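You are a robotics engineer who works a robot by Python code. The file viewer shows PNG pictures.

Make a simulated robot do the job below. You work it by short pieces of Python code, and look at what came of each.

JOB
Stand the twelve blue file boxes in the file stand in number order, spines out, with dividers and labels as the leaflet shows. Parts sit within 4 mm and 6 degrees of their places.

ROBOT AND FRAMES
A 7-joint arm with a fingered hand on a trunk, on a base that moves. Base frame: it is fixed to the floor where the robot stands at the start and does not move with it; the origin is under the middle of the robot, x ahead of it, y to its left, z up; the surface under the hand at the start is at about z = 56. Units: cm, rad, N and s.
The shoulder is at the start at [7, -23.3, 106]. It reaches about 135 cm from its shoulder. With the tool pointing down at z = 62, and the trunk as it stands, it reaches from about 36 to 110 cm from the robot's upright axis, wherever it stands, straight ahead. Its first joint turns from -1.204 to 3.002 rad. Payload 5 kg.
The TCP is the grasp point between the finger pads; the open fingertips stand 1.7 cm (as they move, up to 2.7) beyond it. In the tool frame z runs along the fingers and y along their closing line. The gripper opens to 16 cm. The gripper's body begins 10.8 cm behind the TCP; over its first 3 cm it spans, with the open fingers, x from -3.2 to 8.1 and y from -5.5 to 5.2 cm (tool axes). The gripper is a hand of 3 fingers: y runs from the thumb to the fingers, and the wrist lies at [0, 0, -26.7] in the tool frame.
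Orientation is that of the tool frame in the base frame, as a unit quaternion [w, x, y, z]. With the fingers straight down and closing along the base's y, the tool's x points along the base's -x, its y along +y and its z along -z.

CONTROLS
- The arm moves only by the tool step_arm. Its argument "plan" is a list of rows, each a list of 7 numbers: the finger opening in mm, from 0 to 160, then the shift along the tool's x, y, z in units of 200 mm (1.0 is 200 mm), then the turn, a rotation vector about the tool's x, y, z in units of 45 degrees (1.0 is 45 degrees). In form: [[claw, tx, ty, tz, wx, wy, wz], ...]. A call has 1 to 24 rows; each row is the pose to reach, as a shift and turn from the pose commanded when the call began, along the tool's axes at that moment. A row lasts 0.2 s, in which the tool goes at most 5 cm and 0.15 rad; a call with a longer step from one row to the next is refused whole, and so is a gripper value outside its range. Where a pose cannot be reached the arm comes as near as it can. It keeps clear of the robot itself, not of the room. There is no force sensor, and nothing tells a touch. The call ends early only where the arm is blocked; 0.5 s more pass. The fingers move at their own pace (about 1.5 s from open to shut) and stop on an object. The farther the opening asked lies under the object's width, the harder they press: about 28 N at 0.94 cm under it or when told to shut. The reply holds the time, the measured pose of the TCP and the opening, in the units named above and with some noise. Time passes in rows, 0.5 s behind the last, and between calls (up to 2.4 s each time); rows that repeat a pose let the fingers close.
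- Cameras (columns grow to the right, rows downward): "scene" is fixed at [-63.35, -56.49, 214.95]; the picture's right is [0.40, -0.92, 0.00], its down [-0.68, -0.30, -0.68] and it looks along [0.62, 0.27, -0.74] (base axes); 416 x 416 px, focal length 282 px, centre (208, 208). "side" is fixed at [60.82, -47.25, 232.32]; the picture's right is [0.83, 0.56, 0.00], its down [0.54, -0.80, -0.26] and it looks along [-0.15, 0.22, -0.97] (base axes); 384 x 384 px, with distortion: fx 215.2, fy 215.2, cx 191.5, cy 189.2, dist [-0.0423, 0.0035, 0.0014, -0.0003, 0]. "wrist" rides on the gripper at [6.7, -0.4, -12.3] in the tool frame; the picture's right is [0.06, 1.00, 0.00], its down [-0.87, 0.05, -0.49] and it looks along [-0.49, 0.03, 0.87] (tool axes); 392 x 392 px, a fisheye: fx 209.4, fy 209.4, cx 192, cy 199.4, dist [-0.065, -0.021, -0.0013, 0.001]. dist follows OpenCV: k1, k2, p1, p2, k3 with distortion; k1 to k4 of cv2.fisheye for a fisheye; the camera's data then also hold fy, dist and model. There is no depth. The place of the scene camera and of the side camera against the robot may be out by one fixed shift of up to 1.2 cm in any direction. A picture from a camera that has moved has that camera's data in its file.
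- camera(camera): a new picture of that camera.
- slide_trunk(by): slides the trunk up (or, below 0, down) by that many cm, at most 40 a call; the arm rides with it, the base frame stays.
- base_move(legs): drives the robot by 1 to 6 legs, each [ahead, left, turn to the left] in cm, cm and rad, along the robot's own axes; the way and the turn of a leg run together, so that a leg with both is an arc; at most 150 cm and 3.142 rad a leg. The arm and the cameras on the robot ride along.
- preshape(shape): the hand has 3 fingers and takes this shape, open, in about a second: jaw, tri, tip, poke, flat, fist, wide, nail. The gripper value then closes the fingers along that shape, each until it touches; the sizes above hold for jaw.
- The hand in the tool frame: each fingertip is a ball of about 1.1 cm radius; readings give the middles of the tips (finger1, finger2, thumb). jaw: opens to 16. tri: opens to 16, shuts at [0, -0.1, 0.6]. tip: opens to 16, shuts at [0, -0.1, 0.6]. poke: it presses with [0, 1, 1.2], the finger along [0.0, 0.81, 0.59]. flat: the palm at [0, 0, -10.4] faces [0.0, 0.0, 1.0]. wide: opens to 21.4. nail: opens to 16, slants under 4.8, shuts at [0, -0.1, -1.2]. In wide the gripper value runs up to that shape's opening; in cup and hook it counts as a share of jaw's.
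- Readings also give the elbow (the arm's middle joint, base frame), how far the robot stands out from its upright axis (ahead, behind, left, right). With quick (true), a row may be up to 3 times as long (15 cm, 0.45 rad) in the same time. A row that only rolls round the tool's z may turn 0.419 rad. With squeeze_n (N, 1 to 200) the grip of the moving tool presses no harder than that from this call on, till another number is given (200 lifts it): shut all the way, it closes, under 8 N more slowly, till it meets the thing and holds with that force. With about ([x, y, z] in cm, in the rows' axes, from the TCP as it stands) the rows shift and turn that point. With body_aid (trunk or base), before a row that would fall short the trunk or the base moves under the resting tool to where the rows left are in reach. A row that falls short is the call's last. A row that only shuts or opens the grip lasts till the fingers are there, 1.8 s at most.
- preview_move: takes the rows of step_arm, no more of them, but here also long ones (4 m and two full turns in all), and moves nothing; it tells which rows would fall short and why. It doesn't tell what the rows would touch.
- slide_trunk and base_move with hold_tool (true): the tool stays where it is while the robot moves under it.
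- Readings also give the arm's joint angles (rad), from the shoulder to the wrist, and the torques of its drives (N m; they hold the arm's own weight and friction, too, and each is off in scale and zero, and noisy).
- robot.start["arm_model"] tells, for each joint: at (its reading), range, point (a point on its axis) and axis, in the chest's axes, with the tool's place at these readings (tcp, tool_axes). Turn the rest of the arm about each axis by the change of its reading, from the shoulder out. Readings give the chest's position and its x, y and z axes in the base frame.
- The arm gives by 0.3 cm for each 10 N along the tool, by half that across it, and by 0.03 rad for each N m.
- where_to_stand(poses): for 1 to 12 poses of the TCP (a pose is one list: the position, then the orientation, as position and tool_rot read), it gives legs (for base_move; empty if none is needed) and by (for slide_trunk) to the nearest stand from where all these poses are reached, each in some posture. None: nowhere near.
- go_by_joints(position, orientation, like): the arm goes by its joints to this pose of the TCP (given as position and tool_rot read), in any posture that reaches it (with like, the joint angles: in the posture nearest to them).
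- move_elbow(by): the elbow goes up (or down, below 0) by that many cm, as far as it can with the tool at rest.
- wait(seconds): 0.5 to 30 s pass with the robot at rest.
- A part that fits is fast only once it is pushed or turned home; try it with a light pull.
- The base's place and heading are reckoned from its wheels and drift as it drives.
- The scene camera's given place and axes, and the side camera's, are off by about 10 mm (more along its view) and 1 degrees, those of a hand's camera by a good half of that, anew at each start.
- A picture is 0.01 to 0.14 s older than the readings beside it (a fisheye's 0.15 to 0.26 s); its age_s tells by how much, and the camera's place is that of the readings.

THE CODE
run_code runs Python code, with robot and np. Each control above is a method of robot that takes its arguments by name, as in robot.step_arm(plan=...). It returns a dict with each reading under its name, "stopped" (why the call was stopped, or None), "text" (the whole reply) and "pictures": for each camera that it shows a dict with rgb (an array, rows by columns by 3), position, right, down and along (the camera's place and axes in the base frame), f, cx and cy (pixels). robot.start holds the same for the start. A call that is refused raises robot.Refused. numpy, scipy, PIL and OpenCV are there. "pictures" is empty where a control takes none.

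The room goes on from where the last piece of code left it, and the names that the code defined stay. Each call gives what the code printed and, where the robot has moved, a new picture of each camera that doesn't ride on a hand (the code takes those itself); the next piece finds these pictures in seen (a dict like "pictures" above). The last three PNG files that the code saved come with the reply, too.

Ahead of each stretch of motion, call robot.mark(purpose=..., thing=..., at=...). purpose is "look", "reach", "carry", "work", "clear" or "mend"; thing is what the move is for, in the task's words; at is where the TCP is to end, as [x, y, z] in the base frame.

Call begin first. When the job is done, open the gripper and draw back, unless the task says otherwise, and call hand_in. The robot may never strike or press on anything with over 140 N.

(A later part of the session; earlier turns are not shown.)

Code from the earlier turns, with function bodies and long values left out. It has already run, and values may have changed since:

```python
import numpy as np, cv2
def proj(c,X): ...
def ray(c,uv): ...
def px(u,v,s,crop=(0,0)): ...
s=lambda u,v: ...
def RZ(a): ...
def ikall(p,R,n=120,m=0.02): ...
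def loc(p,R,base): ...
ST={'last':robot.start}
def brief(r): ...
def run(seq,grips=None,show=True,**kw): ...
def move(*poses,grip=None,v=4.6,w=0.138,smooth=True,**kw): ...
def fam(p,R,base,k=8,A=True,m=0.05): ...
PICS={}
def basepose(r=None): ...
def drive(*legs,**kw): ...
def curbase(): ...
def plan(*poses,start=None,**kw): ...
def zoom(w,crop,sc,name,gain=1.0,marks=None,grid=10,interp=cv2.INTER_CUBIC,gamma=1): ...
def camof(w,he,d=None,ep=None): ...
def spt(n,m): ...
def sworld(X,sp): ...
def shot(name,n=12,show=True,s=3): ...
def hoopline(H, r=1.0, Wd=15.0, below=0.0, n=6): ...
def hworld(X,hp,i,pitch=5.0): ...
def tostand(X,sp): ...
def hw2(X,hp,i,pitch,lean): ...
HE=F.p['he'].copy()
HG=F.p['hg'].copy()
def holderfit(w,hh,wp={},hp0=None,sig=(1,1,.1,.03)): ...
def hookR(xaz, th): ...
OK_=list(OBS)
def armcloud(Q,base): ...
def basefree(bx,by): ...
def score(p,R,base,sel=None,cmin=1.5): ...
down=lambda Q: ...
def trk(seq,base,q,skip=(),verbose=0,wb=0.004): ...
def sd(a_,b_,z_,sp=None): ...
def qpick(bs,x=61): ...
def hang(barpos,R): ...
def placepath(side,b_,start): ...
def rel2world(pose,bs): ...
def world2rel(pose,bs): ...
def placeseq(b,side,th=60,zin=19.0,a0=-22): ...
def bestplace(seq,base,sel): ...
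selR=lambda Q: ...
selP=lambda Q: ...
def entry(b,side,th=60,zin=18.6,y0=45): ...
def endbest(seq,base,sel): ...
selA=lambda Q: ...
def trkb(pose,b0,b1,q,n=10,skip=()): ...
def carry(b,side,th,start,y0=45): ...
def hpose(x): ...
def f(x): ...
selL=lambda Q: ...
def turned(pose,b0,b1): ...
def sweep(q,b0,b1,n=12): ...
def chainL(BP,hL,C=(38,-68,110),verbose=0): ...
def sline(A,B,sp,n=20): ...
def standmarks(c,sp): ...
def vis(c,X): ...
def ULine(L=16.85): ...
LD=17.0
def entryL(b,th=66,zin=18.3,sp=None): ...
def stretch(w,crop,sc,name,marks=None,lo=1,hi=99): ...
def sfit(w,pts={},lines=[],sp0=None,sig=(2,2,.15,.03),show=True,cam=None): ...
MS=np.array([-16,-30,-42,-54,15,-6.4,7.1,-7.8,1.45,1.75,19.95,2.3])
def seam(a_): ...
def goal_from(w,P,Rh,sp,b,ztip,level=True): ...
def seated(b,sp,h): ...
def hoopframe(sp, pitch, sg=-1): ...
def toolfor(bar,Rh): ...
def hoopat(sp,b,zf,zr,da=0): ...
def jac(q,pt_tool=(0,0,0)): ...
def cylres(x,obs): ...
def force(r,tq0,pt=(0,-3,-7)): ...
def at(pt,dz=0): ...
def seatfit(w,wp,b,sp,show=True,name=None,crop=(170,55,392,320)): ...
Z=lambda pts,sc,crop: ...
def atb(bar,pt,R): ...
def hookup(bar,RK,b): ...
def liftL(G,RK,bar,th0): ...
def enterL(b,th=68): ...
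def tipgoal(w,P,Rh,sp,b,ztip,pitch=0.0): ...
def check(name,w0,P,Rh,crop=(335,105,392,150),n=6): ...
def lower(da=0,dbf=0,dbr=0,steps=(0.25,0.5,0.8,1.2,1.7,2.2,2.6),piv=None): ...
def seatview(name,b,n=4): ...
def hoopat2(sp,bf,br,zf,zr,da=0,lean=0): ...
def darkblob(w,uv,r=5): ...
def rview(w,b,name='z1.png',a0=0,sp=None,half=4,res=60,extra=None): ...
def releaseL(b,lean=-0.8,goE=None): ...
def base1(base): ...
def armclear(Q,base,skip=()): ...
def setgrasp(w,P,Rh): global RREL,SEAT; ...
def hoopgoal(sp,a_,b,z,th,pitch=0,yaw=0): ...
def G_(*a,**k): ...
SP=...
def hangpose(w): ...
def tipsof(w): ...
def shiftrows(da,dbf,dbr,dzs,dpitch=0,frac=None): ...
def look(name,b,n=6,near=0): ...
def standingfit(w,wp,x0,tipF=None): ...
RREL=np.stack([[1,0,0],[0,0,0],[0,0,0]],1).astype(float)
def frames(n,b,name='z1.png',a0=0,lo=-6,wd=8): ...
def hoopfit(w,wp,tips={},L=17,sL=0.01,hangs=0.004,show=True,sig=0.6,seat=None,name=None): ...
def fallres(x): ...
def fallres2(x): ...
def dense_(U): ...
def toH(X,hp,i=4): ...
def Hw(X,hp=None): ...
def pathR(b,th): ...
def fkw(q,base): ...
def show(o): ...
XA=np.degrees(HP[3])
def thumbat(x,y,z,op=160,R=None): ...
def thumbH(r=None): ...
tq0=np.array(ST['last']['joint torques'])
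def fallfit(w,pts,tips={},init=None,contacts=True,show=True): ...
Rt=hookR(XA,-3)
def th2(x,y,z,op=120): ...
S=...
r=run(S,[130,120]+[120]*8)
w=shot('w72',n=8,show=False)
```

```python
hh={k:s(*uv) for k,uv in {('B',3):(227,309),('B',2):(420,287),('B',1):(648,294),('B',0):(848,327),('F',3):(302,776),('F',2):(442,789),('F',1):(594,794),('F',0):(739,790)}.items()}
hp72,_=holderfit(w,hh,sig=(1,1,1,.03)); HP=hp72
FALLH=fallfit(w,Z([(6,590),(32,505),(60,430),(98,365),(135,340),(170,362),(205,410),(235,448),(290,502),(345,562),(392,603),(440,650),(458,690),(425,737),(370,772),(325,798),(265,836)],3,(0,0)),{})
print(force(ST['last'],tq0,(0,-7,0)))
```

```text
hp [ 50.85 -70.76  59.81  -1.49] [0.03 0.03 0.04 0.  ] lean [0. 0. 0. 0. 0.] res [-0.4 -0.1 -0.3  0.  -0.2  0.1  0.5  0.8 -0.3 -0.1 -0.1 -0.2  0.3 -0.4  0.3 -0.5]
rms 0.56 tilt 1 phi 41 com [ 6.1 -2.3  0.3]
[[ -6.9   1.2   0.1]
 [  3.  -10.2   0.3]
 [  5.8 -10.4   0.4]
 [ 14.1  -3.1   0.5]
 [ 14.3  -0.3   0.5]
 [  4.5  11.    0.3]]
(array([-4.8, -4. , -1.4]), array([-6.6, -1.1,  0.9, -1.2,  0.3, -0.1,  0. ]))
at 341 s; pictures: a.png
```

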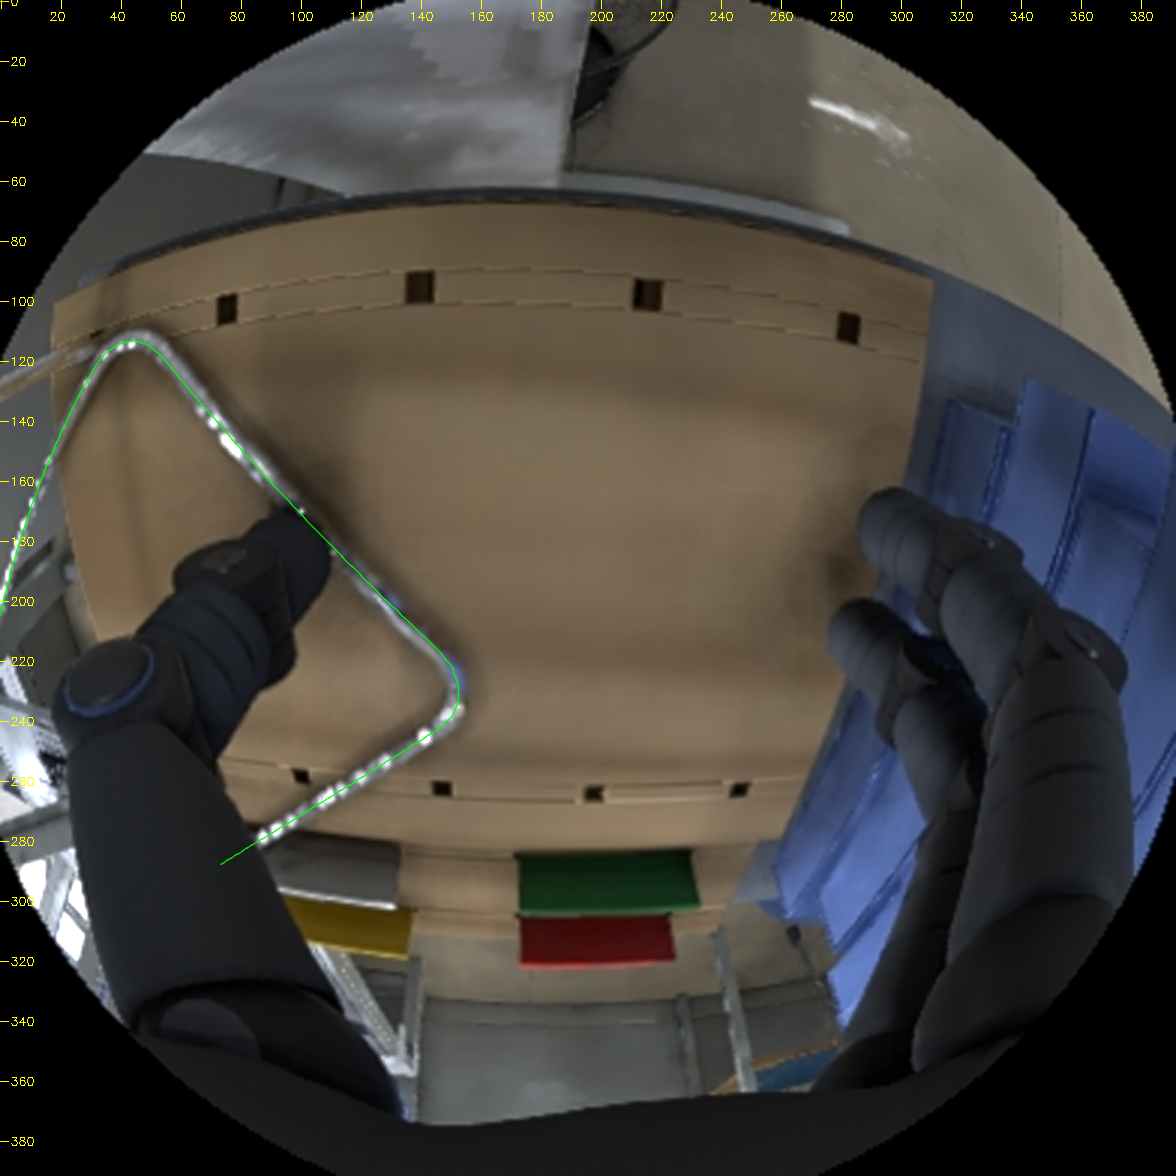

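```python
XA=np.degrees(HP[3]); RK=hookR(XA,28); bar=hw2([7.5,0,HG[0]],HP,4,5,-0.01)[0]; G=bar-RK@[0,0,-1.3]; PG=G-6.0*RK[:,2]
robot.mark(purpose='reach',thing='divider',at=[float(x) for x in G])
p0,R0=ST['cmd']
S=plan((p0+[0.2,0.2,2.0],R0),(Hw([7.5,-12.5,9]),hookR(XA,3)),(Hw([7.5,-8,17.5]),hookR(XA,20)),(PG,RK),v=4,w=.12)
o=trk(S,curbase(),ST['last']['joint angles'],skip=('trolley',)); print(len(S),show(o))
gr=np.interp(np.arange(len(S)),[0,1,len(S)-3],[120,120,26])
r=run(S,list(gr)); w=shot('w73',n=8,show=False); c=camof(w,HE)
zoom(w,(0,0,392,392),3,'a.png',gain=1.4,grid=20,marks=[(proj(c,hworld(dense_(ULine(LD)@FALLH[1].T+FALLH[0]),HP,4)),(0,255,0),1),(proj(c,hw2(hoopline(HG[0],HG[1]),HP,4,5,-.01)),(255,0,0),1)])
```

```text
8 {'ok': True, 'q': array([ 0.35,  0.37,  1.95,  1.38, -0.15, -1.47,  1.95]), 'm': 0.45, 'cl': (2.1, 'desk', 0)}
t 343.5 stop None pos [69.33, -76.89, 78.39] open 3.09 q [0.361, 0.354, 1.97, 1.424, -0.216, -1.497, 1.981] elbow [38.44, -28.97, 103.34] base [-10.36, -10.29, 0.727] chest [-9.35, -10.86, 151.85]
  err [ 0.01 -0.07  0.18] [ 0.07 -0.09  0.26]
at 343 s; pictures: scene, side, a.png
```

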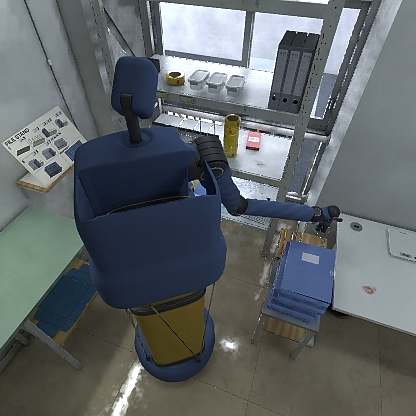

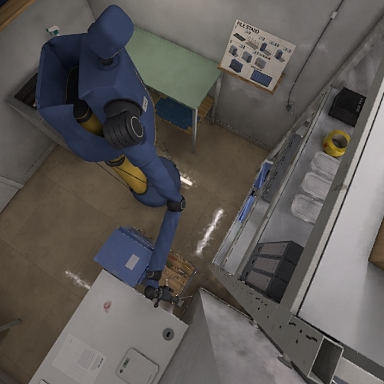

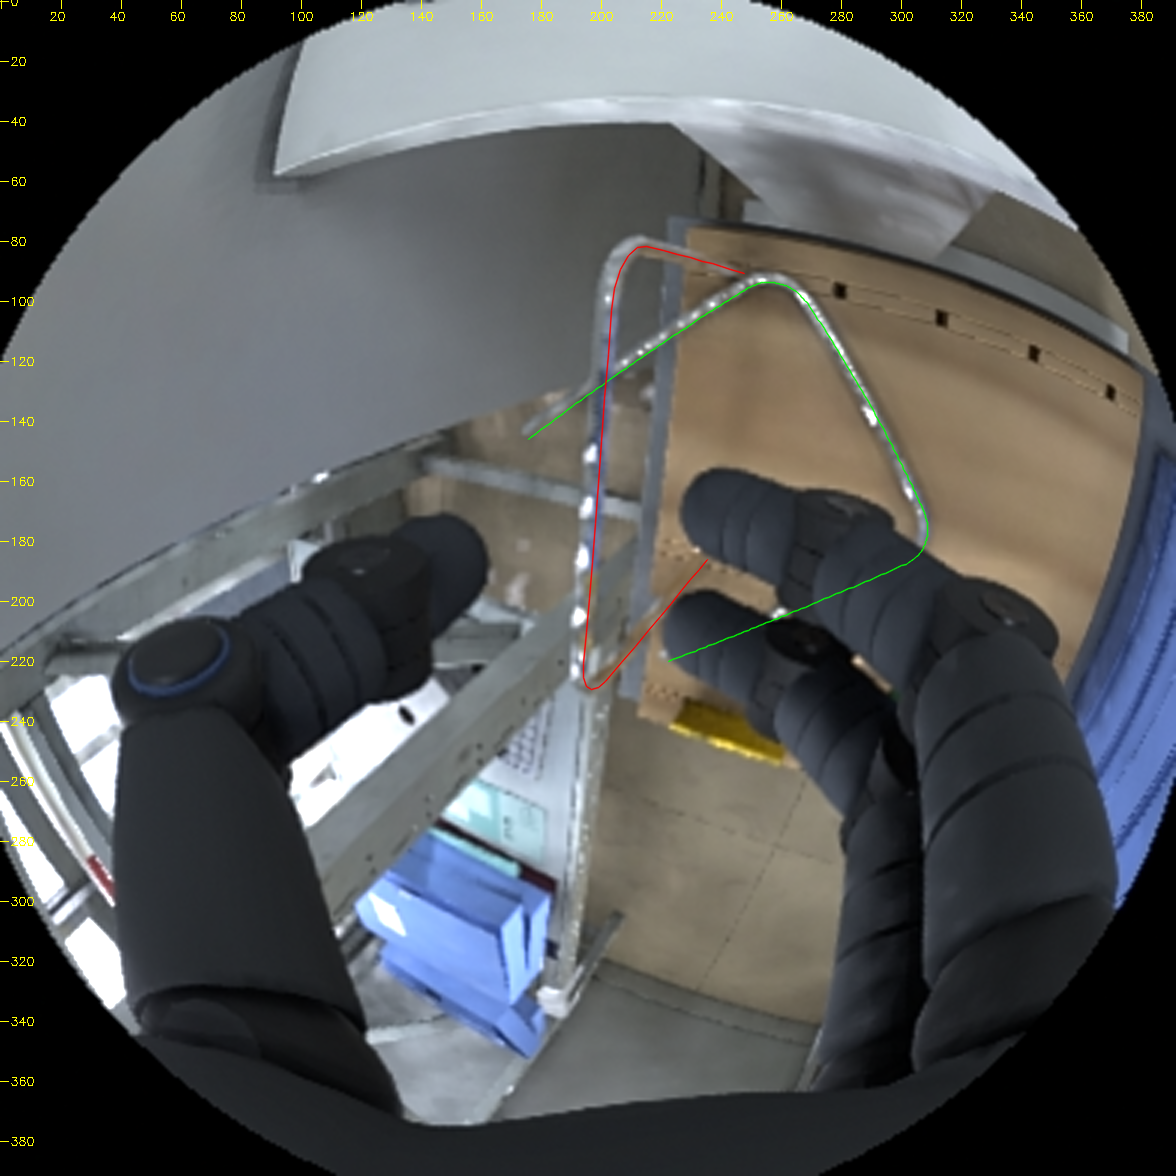

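```python
bar=hw2([7.5,0,HG[0]],HP,4,5,-0.025)[0]; SEAT=np.array([0,1.4,-1.8]); RSIDE='R'
Bc=curbase(); BR=(Bc[0],Bc[1],1.8,Bc[3])
CR=hang(sd(-36,-10,20.5,SP),hookR(-41.8,60)); Cp=turned(CR,BR,Bc); print(Cp[0])
G=bar-RK@[0,0,-1.3]
up=[(G+[0,0,z_],RK) for z_ in (0.7,1.7,3.0,4.8,7.2)]
S=up+plan(hang([68,-73,93],hookR(XA-3,42)),hang([66,-62,106],hookR(XA-10,56)),Cp,start=up[-1],v=4.2,w=0.1,ease=(False,True))
o=trk(plan((G,RK),v=3.2)+S,Bc,ST['last']['joint angles']); print(show(o),sweep(o['q'],Bc,BR))
E0=entry(0,'R',60); o2=trk(plan(E0[0],start=CR)+E0[1:],BR,o['q']); print(show(o2))
assert o['ok'] and o2['ok']
hookup(bar,RK,0); r=run(S); w=shot('w74',n=8)
```

```text
[ 74.54 -35.24 112.9 ]
{'ok': True, 'q': array([ 1.53, -0.12,  2.2 ,  2.33, -0.18, -1.19,  1.49]), 'm': 0.18, 'cl': (8.6, 'stack', 1)} (13.2, 'beam')
{'ok': True, 'q': array([ 0.89,  0.77,  1.82,  0.95,  0.23, -1.58,  1.25]), 'm': 0.22, 'cl': (-0.5, 'beam', 11)}
t 345.6 stop None pos [72.18, -76.64, 73.13] open 0.01 q [0.335, 0.37, 1.948, 1.279, -0.18, -1.374, 1.972] elbow [37.71, -30.74, 103.48] base [-10.35, -10.29, 0.727] chest [-9.34, -10.89, 151.84]
  err [-0.16 -0.05  0.22] [-0.03 -0.03  0.32]
t 350.8 stop None pos [74.6, -34.89, 113.04] open 0.01 q [1.576, -0.106, 2.274, 2.358, -0.319, -1.21, 1.545] elbow [50.55, 16.22, 149.75] base [-10.35, -10.29, 0.727] chest [-9.23, -10.44, 151.86]
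  err [0.06 0.35 0.14] [ 0.1  -0.22  0.23]
at 354 s; pictures: scene, side, w74.png
```

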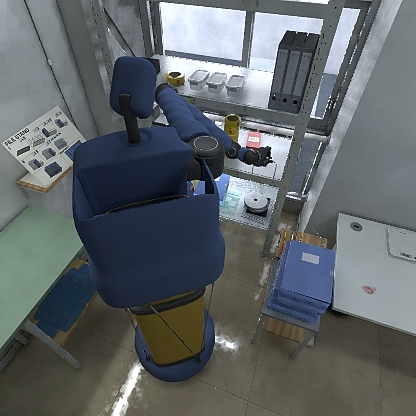

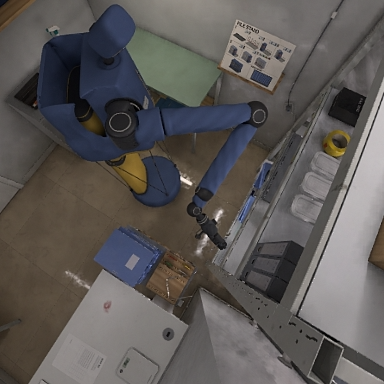

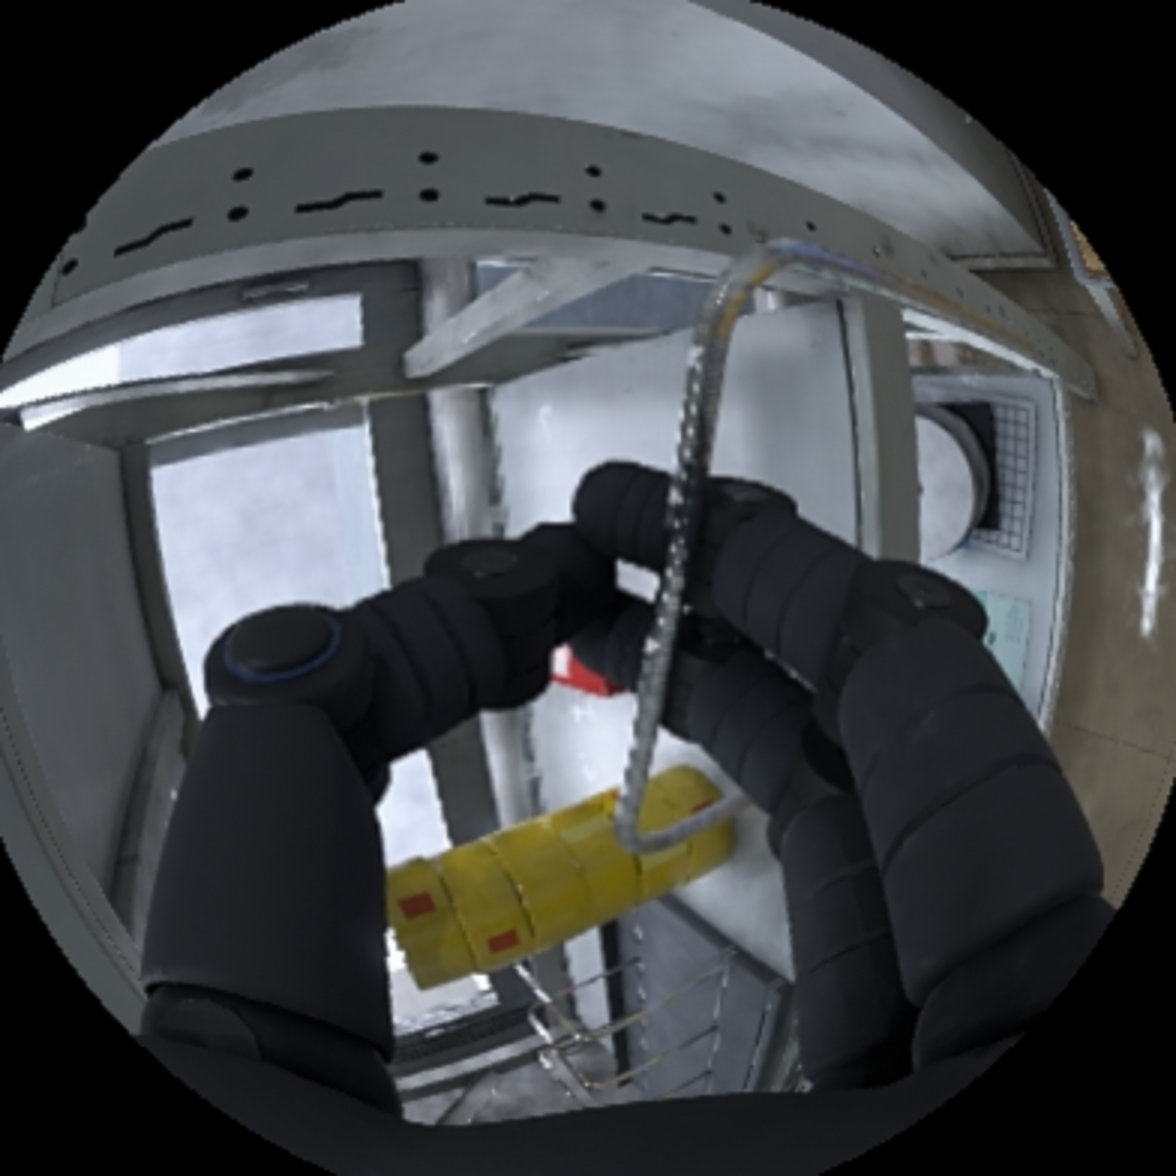

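```python
w=PICS['w74']
wp=Z([(940,300),(890,278),(840,260),(795,252),(755,268),(727,300),(708,360),(695,440),(682,520),(670,600),(655,680),(640,760),(627,820),(640,845),(680,832),(730,805)],3,(0,0))
P,Rh,Lf=hoopfit(w,wp,name='a.png',hangs=0.02); setgrasp(w,P,Rh); print(SEAT,np.degrees(np.arctan2(RREL[1,0],RREL[0,0])),np.degrees(np.arcsin(RREL[2,0])))
q0=np.array(ST['last']['joint angles']); print(sweep(q0,curbase(),BR))
robot.mark(purpose='carry',thing='divider',at=[float(x) for x in sd(7.5,0,15.5,SP)])
drive([0,0,1.8-basepose()[2]]); w=shot('w75',n=10)
```

```text
seat [-0.26  1.13 -2.09] L 17.00 rot [ 0.35 -1.42 -3.7 ] rms 0.63 tips [ -23.   -103.61    4.21  -17.65  -89.6     3.84] sd [0.23 0.11 0.11 0.2  0.13 0.05]
[-0.26  1.13 -2.09] 0.5379211782494215 -3.9671204852154727
(14.1, 'beam')
t 367.7 stop None pos [49.56, 54.53, 113.12] open 0.01 q [1.576, -0.106, 2.276, 2.358, -0.325, -1.211, 1.55] elbow [-7.31, 56.02, 149.8] base [-10.1, -10.24, 1.836] chest [-9.59, -9.8, 151.75]
  meas-cmd [-0.5  -0.11  0.22] [ 0.03 -0.05  0.3 ]
at 371 s; pictures: scene, side, a.png, w75.png
```

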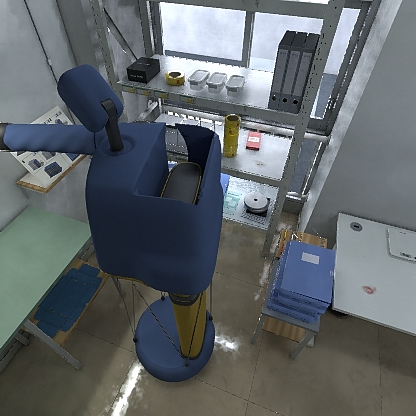

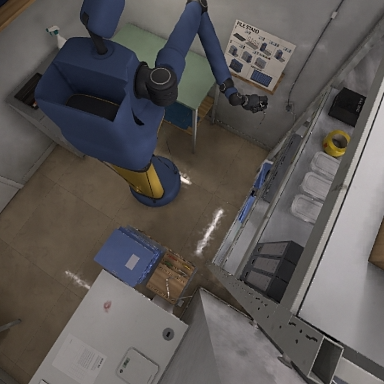

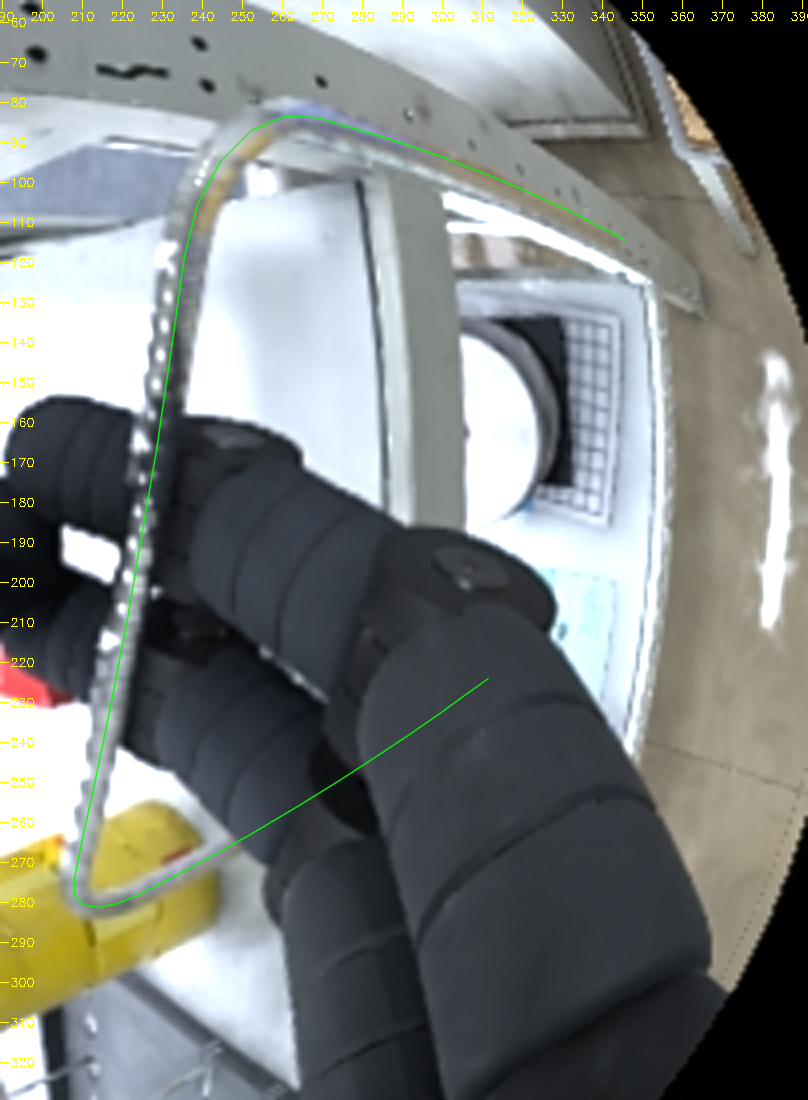

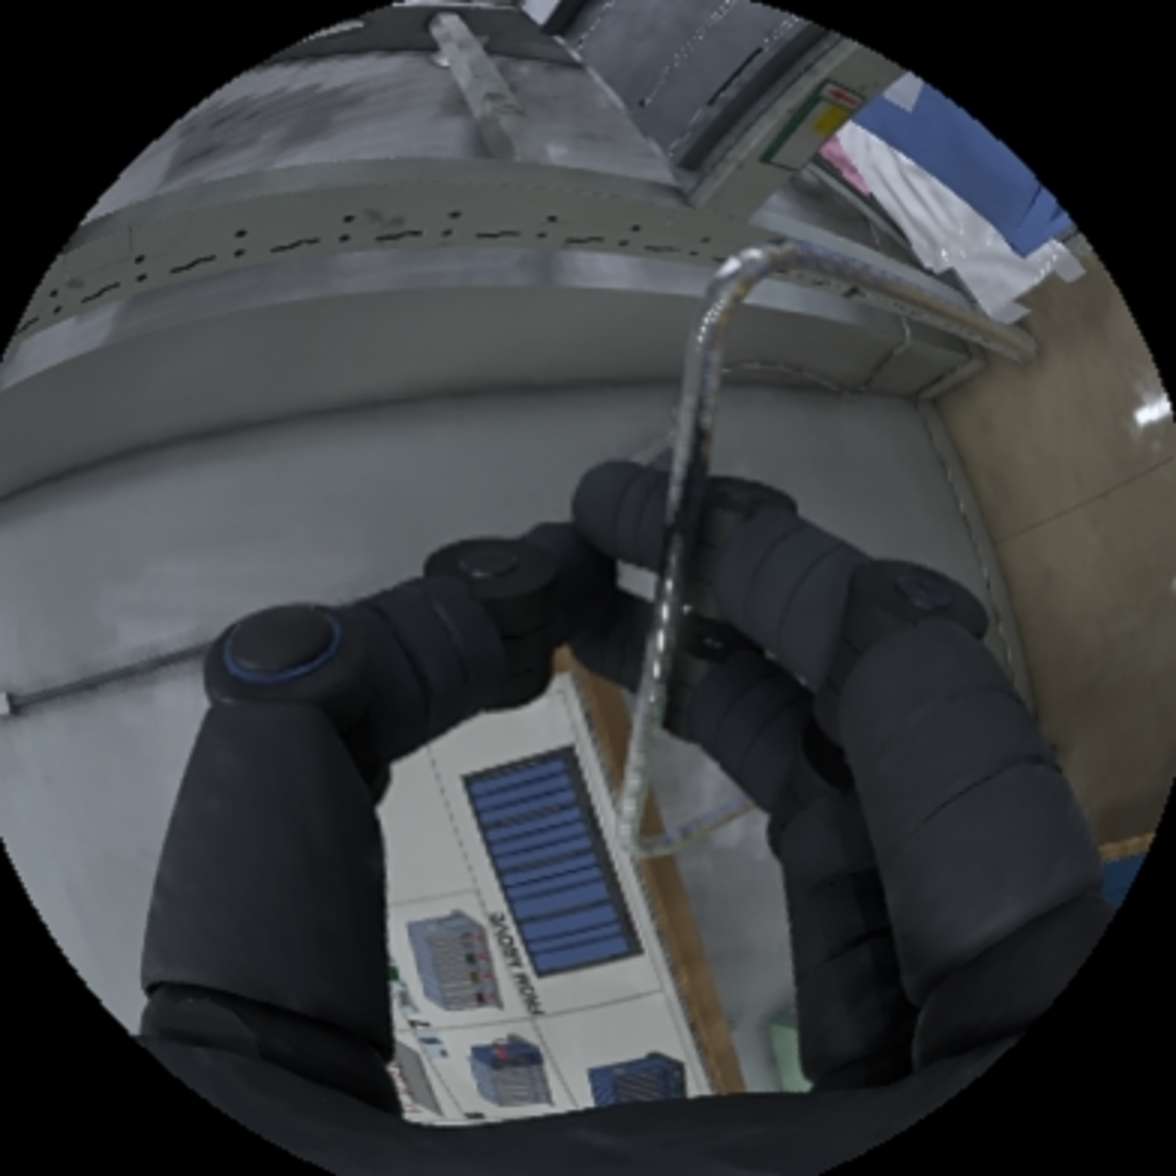

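```python
Bc=curbase(); q0=np.array(ST['last']['joint angles'])
def ent(b,th,zin=18.8,db=-4):
    return [hang(sd(-24,b-10,zin+1.2,SP),hookR(4.1-42,th)),hang(sd(-9,b-7,zin,SP),hookR(4.1-30,th)),hang(sd(2,b-4.5,zin,SP),hookR(4.1-12,th)),hang(sd(7.5,b+db,zin,SP),hookR(4.1,th))]
W=ent(0,60); S=plan(*W)+[hang(sd(7.5,0,z_,SP),hookR(4.1,60)) for z_ in (18,16.5,15)]
o=trk(S,Bc,q0,verbose=2); print(show(o))
print('family now'); Q=fam(*ST['cmd'],Bc,k=10)
print('family at W0'); Q=fam(*W[0],Bc,k=10)
print('family at end'); Q=ikall(*loc(*S[-1],Bc),n=20,m=.05); Q=Q[(Q[:,1]<1.57)&(Q[:,5]<0)]; c_,k=armclear(Q,Bc)
for q,cc,kk in zip(Q,c_,k): print(q,round(cc,1),OK_[kk],armcloud(q[None],Bc)[0][0,3].round())
```

```text
0 [ 52.  54. 113.] [ 1.47 -0.11  2.13  2.31 -0.08 -1.22  1.46] m 0.20 E [ -7.  55. 144.] 12.3 leaf
2 [ 61.  53. 112.] [ 1.23 -0.02  1.9   2.2   0.2  -1.32  1.45] m 0.31 E [ -1.  54. 132.] 7.9 leaf
4 [ 70.  54. 111.] [ 1.1   0.13  1.82  2.03  0.26 -1.39  1.47] m 0.48 E [  8.  52. 126.] 9.1 leaf
6 [ 79.  58. 111.] [ 1.02  0.31  1.79  1.79  0.24 -1.48  1.47] m 0.52 E [ 19.  50. 124.] 6.6 beam
8 [ 87.  61. 111.] [ 0.96  0.53  1.79  1.47  0.2  -1.61  1.42] m 0.40 E [ 31.  47. 124.] 2.3 beam
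10 [ 93.  62. 111.] [ 0.89  0.74  1.81  1.14  0.14 -1.69  1.38] m 0.32 E [ 41.  42. 127.] 1.0 beam
12 [ 93.  66. 110.] [ 0.89  0.78  1.8   1.    0.13 -1.62  1.38] m 0.38 E [ 43.  41. 128.] 1.2 beam
14 [ 93.  66. 107.] [ 0.87  0.79  1.85  0.96  0.13 -1.59  1.35] m 0.42 E [ 44.  40. 127.] 3.5 beam
{'ok': True, 'q': array([ 0.87,  0.79,  1.85,  0.96,  0.13, -1.59,  1.35]), 'm': 0.2, 'cl': (0.9, 'beam', 11)}
family now
    [ 1.91  0.22  2.49  2.33 -0.33 -1.21  1.04] m 0.07 E [ 10.  57. 167.]
    [ 1.67 -0.02  2.32  2.33 -0.23 -1.2   1.33] m 0.19 E [ -3.  57. 155.]
    [ 1.43 -0.19  2.11  2.33 -0.14 -1.19  1.58] m 0.19 E [-11.  53. 142.]
    [ 1.09 -0.32  1.82  2.33 -0.01 -1.19  1.87] m 0.08 E [-16.  45. 126.]
    [ 0.81 -0.35  1.55  2.33  0.09 -1.19  2.1 ] m 0.05 E [-15.  36. 115.]
    [ 0.43 -0.29  1.21  2.33  0.21 -1.2   2.4 ] m 0.11 E [ -9.  22. 103.]
    [ 0.14 -0.15  0.95  2.33  0.31 -1.21  2.68] m 0.19 E [ 2. 10. 97.]
    [-1.04  1.03  0.58  2.33  0.21 -1.3  -1.74] m 0.12 E [ 63.  -6. 135.]
    [-0.86  0.89  0.51  2.33  0.31 -1.29 -2.02] m 0.19 E [ 59.  -9. 127.]
    [-0.54  0.53  0.51  2.33  0.43 -1.26 -2.61] m 0.19 E [ 45. -11. 110.]
family at W0
    [ 0.23  0.06  1.41  2.13 -0.83 -1.18 -2.79] m 0.21 E [13. 17. 98.]
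    [-0.44  0.39  0.99  2.14 -0.55 -1.03 -2.14] m 0.37 E [ 39. -10. 105.]
    [-0.95  0.75  0.86  2.15 -0.26 -0.96 -1.72] m 0.20 E [ 57. -16. 127.]
    [ 2.34  0.83  2.23  2.14  0.65 -1.06 -0.46] m 0.34 E [ 45.  40. 175.]
    [ 0.77 -0.03  1.76  2.14 -0.65 -1.31  2.68] m 0.32 E [  2.  40. 111.]
    [ 0.95 -0.03  1.83  2.15 -0.36 -1.34  2.22] m 0.36 E [  0.  47. 119.]
    [ 1.07 -0.01  1.85  2.15 -0.06 -1.34  1.84] m 0.36 E [  0.  50. 124.]
    [ 1.17  0.03  1.87  2.15  0.23 -1.34  1.46] m 0.36 E [  2.  53. 129.]
    [ 1.3   0.1   1.9   2.15  0.53 -1.32  1.04] m 0.37 E [  5.  56. 136.]
    [ 1.61  0.31  2.04  2.13  0.83 -1.24  0.35] m 0.38 E [ 16.  58. 153.]
family at end
[-0.16  1.04  1.08  0.69 -1.16 -0.03 -2.84] 0.3 beam [ 59.  13. 126.]
[ 0.57  0.88  1.94  0.69 -1.16 -1.34  2.61] 8.0 postL [ 50.  30. 123.]
[ 0.67  0.85  1.98  0.77 -1.   -1.46  2.41] 8.0 postL [ 48.  34. 124.]
[ 0.73  0.83  1.98  0.83 -0.85 -1.52  2.24] 7.8 beam [ 46.  36. 125.]
[ 0.77  0.81  1.97  0.87 -0.69 -1.55  2.09] 7.3 beam [ 45.  37. 125.]
[ 0.8   0.8   1.95  0.91 -0.54 -1.57  1.94] 6.8 beam [ 45.  38. 125.]
[ 0.83  0.79  1.93  0.93 -0.39 -1.58  1.8 ] 6.2 beam [ 44.  39. 126.]
[ 0.84  0.78  1.9   0.95 -0.23 -1.59  1.66] 5.6 beam [ 44.  39. 126.]
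[ 0.86  0.78  1.88  0.96 -0.08 -1.59  1.52] 4.8 beam [ 44.  40. 127.]
[ 0.87  0.78  1.86  0.96  0.08 -1.59  1.39] 3.8 beam [ 44.  40. 127.]
[ 0.88  0.79  1.83  0.95  0.23 -1.59  1.25] 2.8 beam [ 44.  40. 128.]
[ 0.89  0.8   1.81  0.93  0.39 -1.58  1.11] 1.8 beam [ 44.  40. 128.]
[ 0.9   0.82  1.8   0.91  0.54 -1.57  0.97] 0.8 beam [ 45.  40. 129.]
[ 0.91  0.84  1.79  0.87  0.69 -1.55  0.82] -0.4 beam [ 46.  40. 130.]
[ 0.93  0.87  1.79  0.83  0.85 -1.52  0.67] -2.0 beam [ 47.  39. 131.]
[ 0.96  0.92  1.82  0.77  1.   -1.46  0.5 ] -3.7 beam [ 49.  39. 133.]
[ 1.01  0.98  1.89  0.69  1.16 -1.34  0.3 ] -5.0 beam [ 51.  38. 136.]
at 371 s; pictures: none, as the robot has not moved
```

```python
W0=hang(sd(-20,-9,20,SP),hookR(4.1-38,60))
r=move(W0,v=3.5,w=.1)
r=robot.move_elbow(by=-11); ST['last']=r; brief(r)
q0=np.array(r['joint angles'])
S=plan(*W[1:])+[hang(sd(7.5,0,z_,SP),hookR(4.1,60)) for z_ in (18,16.5,15)]
o=trk(S,curbase(),q0,verbose=2); print(show(o))
w=shot('w76',n=10,show=False); c=camof(w,HE)
zoom(w,(0,0,392,392),3,'a.png',gain=1.5,grid=20,marks=standmarks(c,SP))
```

```text
t 375.1 stop None pos [67.31, 54.53, 111.95] open 0.01 q [1.119, 0.087, 1.794, 2.103, 0.414, -1.421, 1.326] elbow [5.83, 52.41, 126.7] base [-10.11, -10.25, 1.836] chest [-9.47, -9.73, 151.74]
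  err [-0.71 -0.14 -0.07] [ 0.09 -0.02 -0.06]
t 377.7 stop None pos [67.29, 54.51, 111.95] open 0.01 q [0.894, 0.099, 1.911, 2.075, -1.052, -1.381, 2.826] elbow [8.35, 45.72, 116.13] base [-10.11, -10.24, 1.836] chest [-9.32, -9.81, 151.91]
0 [ 70.  55. 112.] [ 0.83  0.14  1.86  1.98 -0.95 -1.36  2.79] m 0.21 E [ 11.  44. 114.] 12.9 beam
2 [ 79.  58. 111.] [ 0.89  0.35  1.93  1.73 -1.04 -1.44  2.68] m 0.32 E [ 22.  46. 119.] 6.4 beam
4 [ 87.  61. 111.] [ 0.92  0.61  2.    1.37 -1.1  -1.6   2.52] m 0.37 E [ 35.  44. 124.] 2.4 beam
6 [ 93.  62. 111.] [ 0.83  0.82  2.04  0.99 -1.04 -1.66  2.39] m 0.34 E [ 45.  38. 127.] 5.3 sh2
8 [ 93.  66. 110.] [ 0.76  0.84  1.97  0.84 -0.94 -1.55  2.34] m 0.46 E [ 47.  36. 126.] 5.8 beam
10 [ 93.  66. 107.] [ 0.71  0.84  1.99  0.8  -0.91 -1.5   2.31] m 0.51 E [ 47.  35. 125.] 7.9 beam
{'ok': True, 'q': array([ 0.71,  0.84,  1.99,  0.8 , -0.91, -1.5 ,  2.31]), 'm': 0.21, 'cl': (2.4, 'beam', 4)}
Traceback (most recent call last):
  File "code197", line 8, in <module>
    zoom(w,(0,0,392,392),3,'a.png',gain=1.5,grid=20,marks=standmarks(c,SP))
                                                          ~~~~~~~~~~^^^^^^
  File "code105", line 7, in standmarks
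    mk+=[(vis(c,sworld([spt(n,M0) for n in names+['s%s%d'%(k,i) for k in 'LR' for i in range(4)]],sp)),(255,0,0))]
                ~~~~~~^^^^^^^^^^^^^^^^^^^^^^^^^^^^^^^^^^^^^^^^^^^^^^^^^^^^^^^^^^^^^^^^^^^^^^^^^^^^^^^
  File "code24", line 36, in sworld
    def sworld(X,sp): return np.asarray(X)@RZ(sp[3]).T+sp[:3]
                             ~~~~~~~~~~^^^
ValueError: setting an array element with a sequence. The requested array has an inhomogeneous shape after 1 dimensions. The detected shape was (11,) + inhomogeneous part.
at 381 s; pictures: scene, side
```

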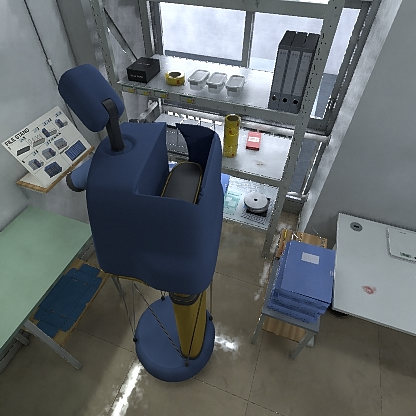

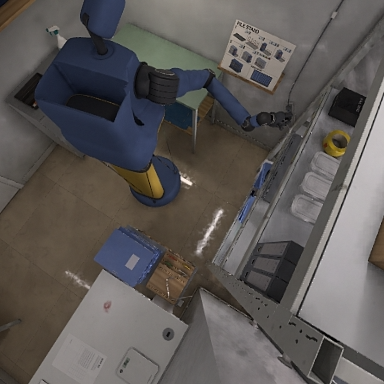

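```python
def standmarks(c,sp):
    m=MS; bR=m[3]-m[8]; bL=m[8]
    Ls=[([m[7],bL,0],[m[7],bR,0]),([m[7],bR,0],[m[10],bR,0]),([m[10],bR,0],[m[10],bL,0]),([m[10],bR,m[11]],[m[10],bL,m[11]]),([m[10],bR,0],[m[10],bR,m[11]]),([m[7],bL,0],[m[10],bL,0])]
    mk=[(vis(c,sline(A,B,sp)),(0,255,0),1) for A,B in Ls]
    mk+=[(vis(c,sworld([spt(n,MS) for n in ['h%s%d'%(k,i) for k in 'FB' for i in range(5)]+['s%s%d'%(k,i) for k in 'LR' for i in range(4)]],sp)),(255,0,0))]
    return [m_ for m_ in mk if len(m_[0])]
w=PICS['w76']; c=camof(w,HE)
zoom(w,(0,0,392,392),3,'a.png',gain=1.5,grid=20,marks=standmarks(c,SP))
zoom(w,(180,0,392,200),5,'b.png',gain=2,grid=10)
```

```text
at 381 s; pictures: a.png, b.png
```

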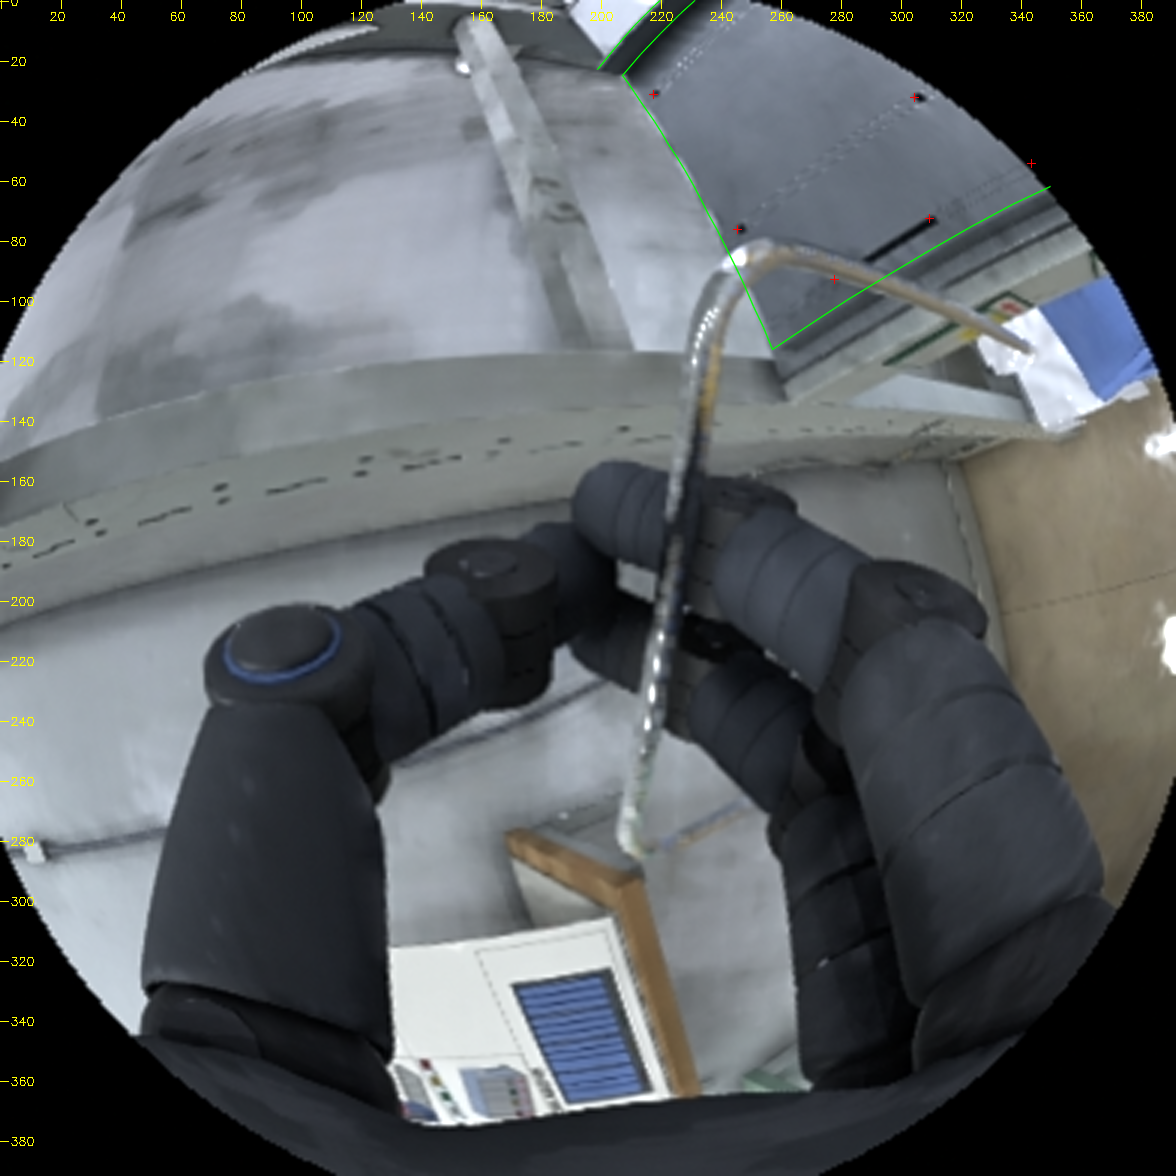

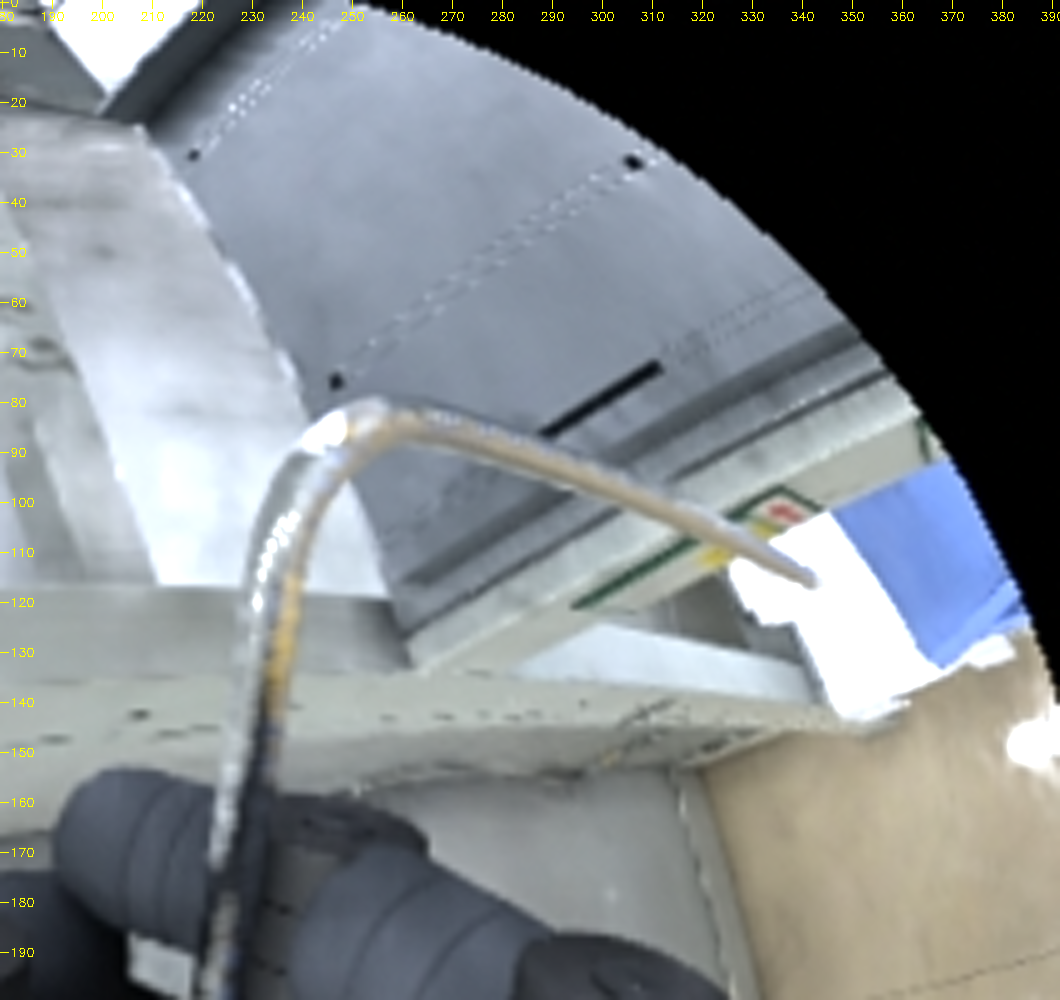

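```python
pts={'hF0':darkblob(w,px(337,381,5,(180,0)),4),'hF1':darkblob(w,px(633,162,5,(180,0)),4),'hB0':darkblob(w,px(193,155,5,(180,0)),3),'sR0':np.array(px(660,365,5,(180,0)))}
print(pts); SP=sfit(w,pts,sp0=SP)
wp=Z([(740,540),(690,518),(600,480),(500,440),(420,420),(370,415),(320,440),(285,510),(265,600),(252,700),(238,800),(228,900)],5,(180,0)); wp=np.vstack([wp,Z([(655,680),(640,760),(627,830),(645,852),(690,832),(735,808)],3,(0,0))])
P,Rh,Lf=hoopfit(w,wp,tips={1:px(818,583,5,(180,0))},name='a.png'); setgrasp(w,P,Rh)
c5,c6=camof(PICS['w75'],HE),camof(w,HE)
# brace: near (inner, upper) edge and lower edge as planes through each camera
for bb in (3.3,4.3,5.3):
    def onb(c,uv,bb):
        d=ray(c,uv)@RZ(SP[3]); o_=tostand(c['position'],SP)[0]; return o_+d*((bb-o_[1])/d[:,1])[:,None]
    print(bb,'w76 up',onb(c6,Z([(455,30),(505,180),(560,345)],3,(0,0)),bb).round(1).tolist(),'lo',onb(c6,Z([(495,30),(570,190),(632,345)],3,(0,0)),bb).round(1).tolist())
    print(bb,'w75 up',onb(c5,Z([(430,20),(490,155)],3,(0,0)),bb).round(1).tolist(),'lo',onb(c5,Z([(460,15),(535,140)],3,(0,0)),bb).round(1).tolist())
```

```text
{'hF0': array([246.77,  75.99]), 'hF1': array([306.54,  31.76]), 'hB0': array([218.05,  30.42]), 'sR0': array([311.6,  72.6])}
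sp [85.56, 62.844, 92.169, 0.072] dx [-0.214, -0.388, 0.085, 0.001] sd [0.108, 0.067, 0.102, 0.004] res [ 0.1 -0.1 -0.5  0.5  0.3 -0.   0.2 -0.2]
seat [-0.15  1.14 -1.86] L 17.00 rot [-0.02 -0.17 -0.48] rms 0.98 tips [-14.35 -13.2    2.7  -26.13  -3.91   2.66] sd [0.05 0.08 0.06 0.06 0.05 0.04]
3.3 w76 up [[28.1, 3.3, 12.1], [4.5, 3.3, 12.5], [-7.0, 3.3, 12.4]] lo [[29.1, 3.3, 8.4], [4.2, 3.3, 8.5], [-7.0, 3.3, 8.4]]
3.3 w75 up [[26.2, 3.3, 12.4], [-7.7, 3.3, 13.1]] lo [[29.7, 3.3, 8.4], [-4.9, 3.3, 9.2]]
4.3 w76 up [[30.4, 4.3, 11.4], [5.7, 4.3, 11.8], [-6.4, 4.3, 11.7]] lo [[31.4, 4.3, 7.5], [5.3, 4.3, 7.7], [-6.4, 4.3, 7.5]]
4.3 w75 up [[29.4, 4.3, 11.6], [-6.1, 4.3, 12.4]] lo [[33.1, 4.3, 7.5], [-3.3, 4.3, 8.3]]
5.3 w76 up [[32.6, 5.3, 10.8], [6.8, 5.3, 11.2], [-5.9, 5.3, 11.1]] lo [[33.6, 5.3, 6.7], [6.4, 5.3, 6.9], [-5.8, 5.3, 6.7]]
5.3 w75 up [[32.6, 5.3, 10.9], [-4.6, 5.3, 11.7]] lo [[36.4, 5.3, 6.5], [-1.6, 5.3, 7.4]]
at 381 s; pictures: a.png
```

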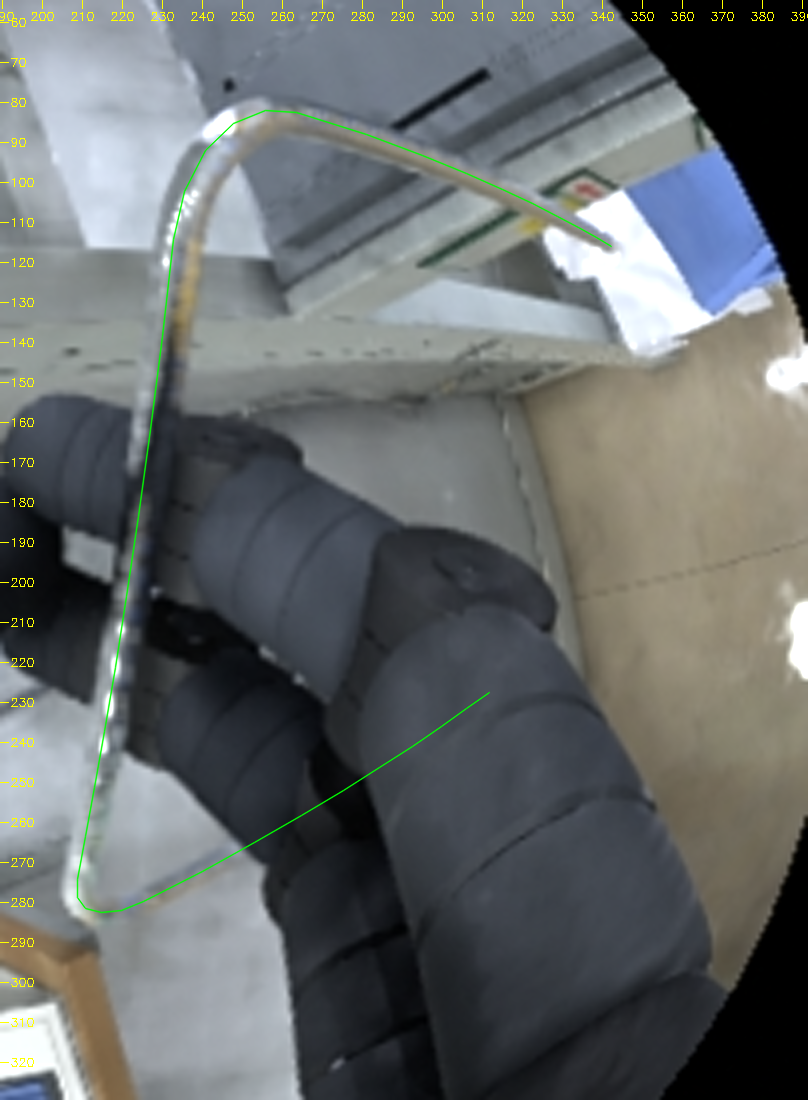

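```python
TH=60
Wp=[hang(sd(-9,-7,18.9,SP),hookR(4.1-30,TH)),hang(sd(2,-4,18.8,SP),hookR(4.1-11,TH)),hoopgoal(SP,7.3,-0.6,18.6,TH),hoopgoal(SP,7.5,0,18.1,TH)]
S=plan(*Wp,v=2.6,w=.07)+[hoopgoal(SP,7.5,0,z_,TH) for z_ in (17.85,17.6)]
o=trk(S,curbase(),ST['last']['joint angles']); print(len(S),show(o))
r=run(S); w=look('w77',0,n=8,near=15); c=camof(w,HE)
zoom(w,(190,55,392,330),4,'z2.png',gain=1.6,marks=standmarks(c,SP)+[(proj(c,ULine(LD)@hangpose(w)[1].T+hangpose(w)[0]),(0,255,255),1)])
```

```text
16 {'ok': True, 'q': array([ 0.77,  0.84,  1.99,  0.86, -0.94, -1.58,  2.32]), 'm': 0.19, 'cl': (2.1, 'beam', 6)}
t 387.4 stop None pos [92.34, 66.1, 110.01] open 0.01 q [0.857, 0.801, 1.991, 0.967, -0.935, -1.663, 2.285] elbow [44.99, 39.28, 126.59] base [-10.1, -10.25, 1.836] chest [-9.08, -9.84, 151.97]
  err [-0.68  0.54  0.19] [-0.03 -0.19  0.23]
tips [[14.45  0.63  1.06]
 [-0.55  0.57  1.03]] apparent [[14.5   0.96  0.  ]]
at 390 s; pictures: scene, side, z1.png, z2.png
```

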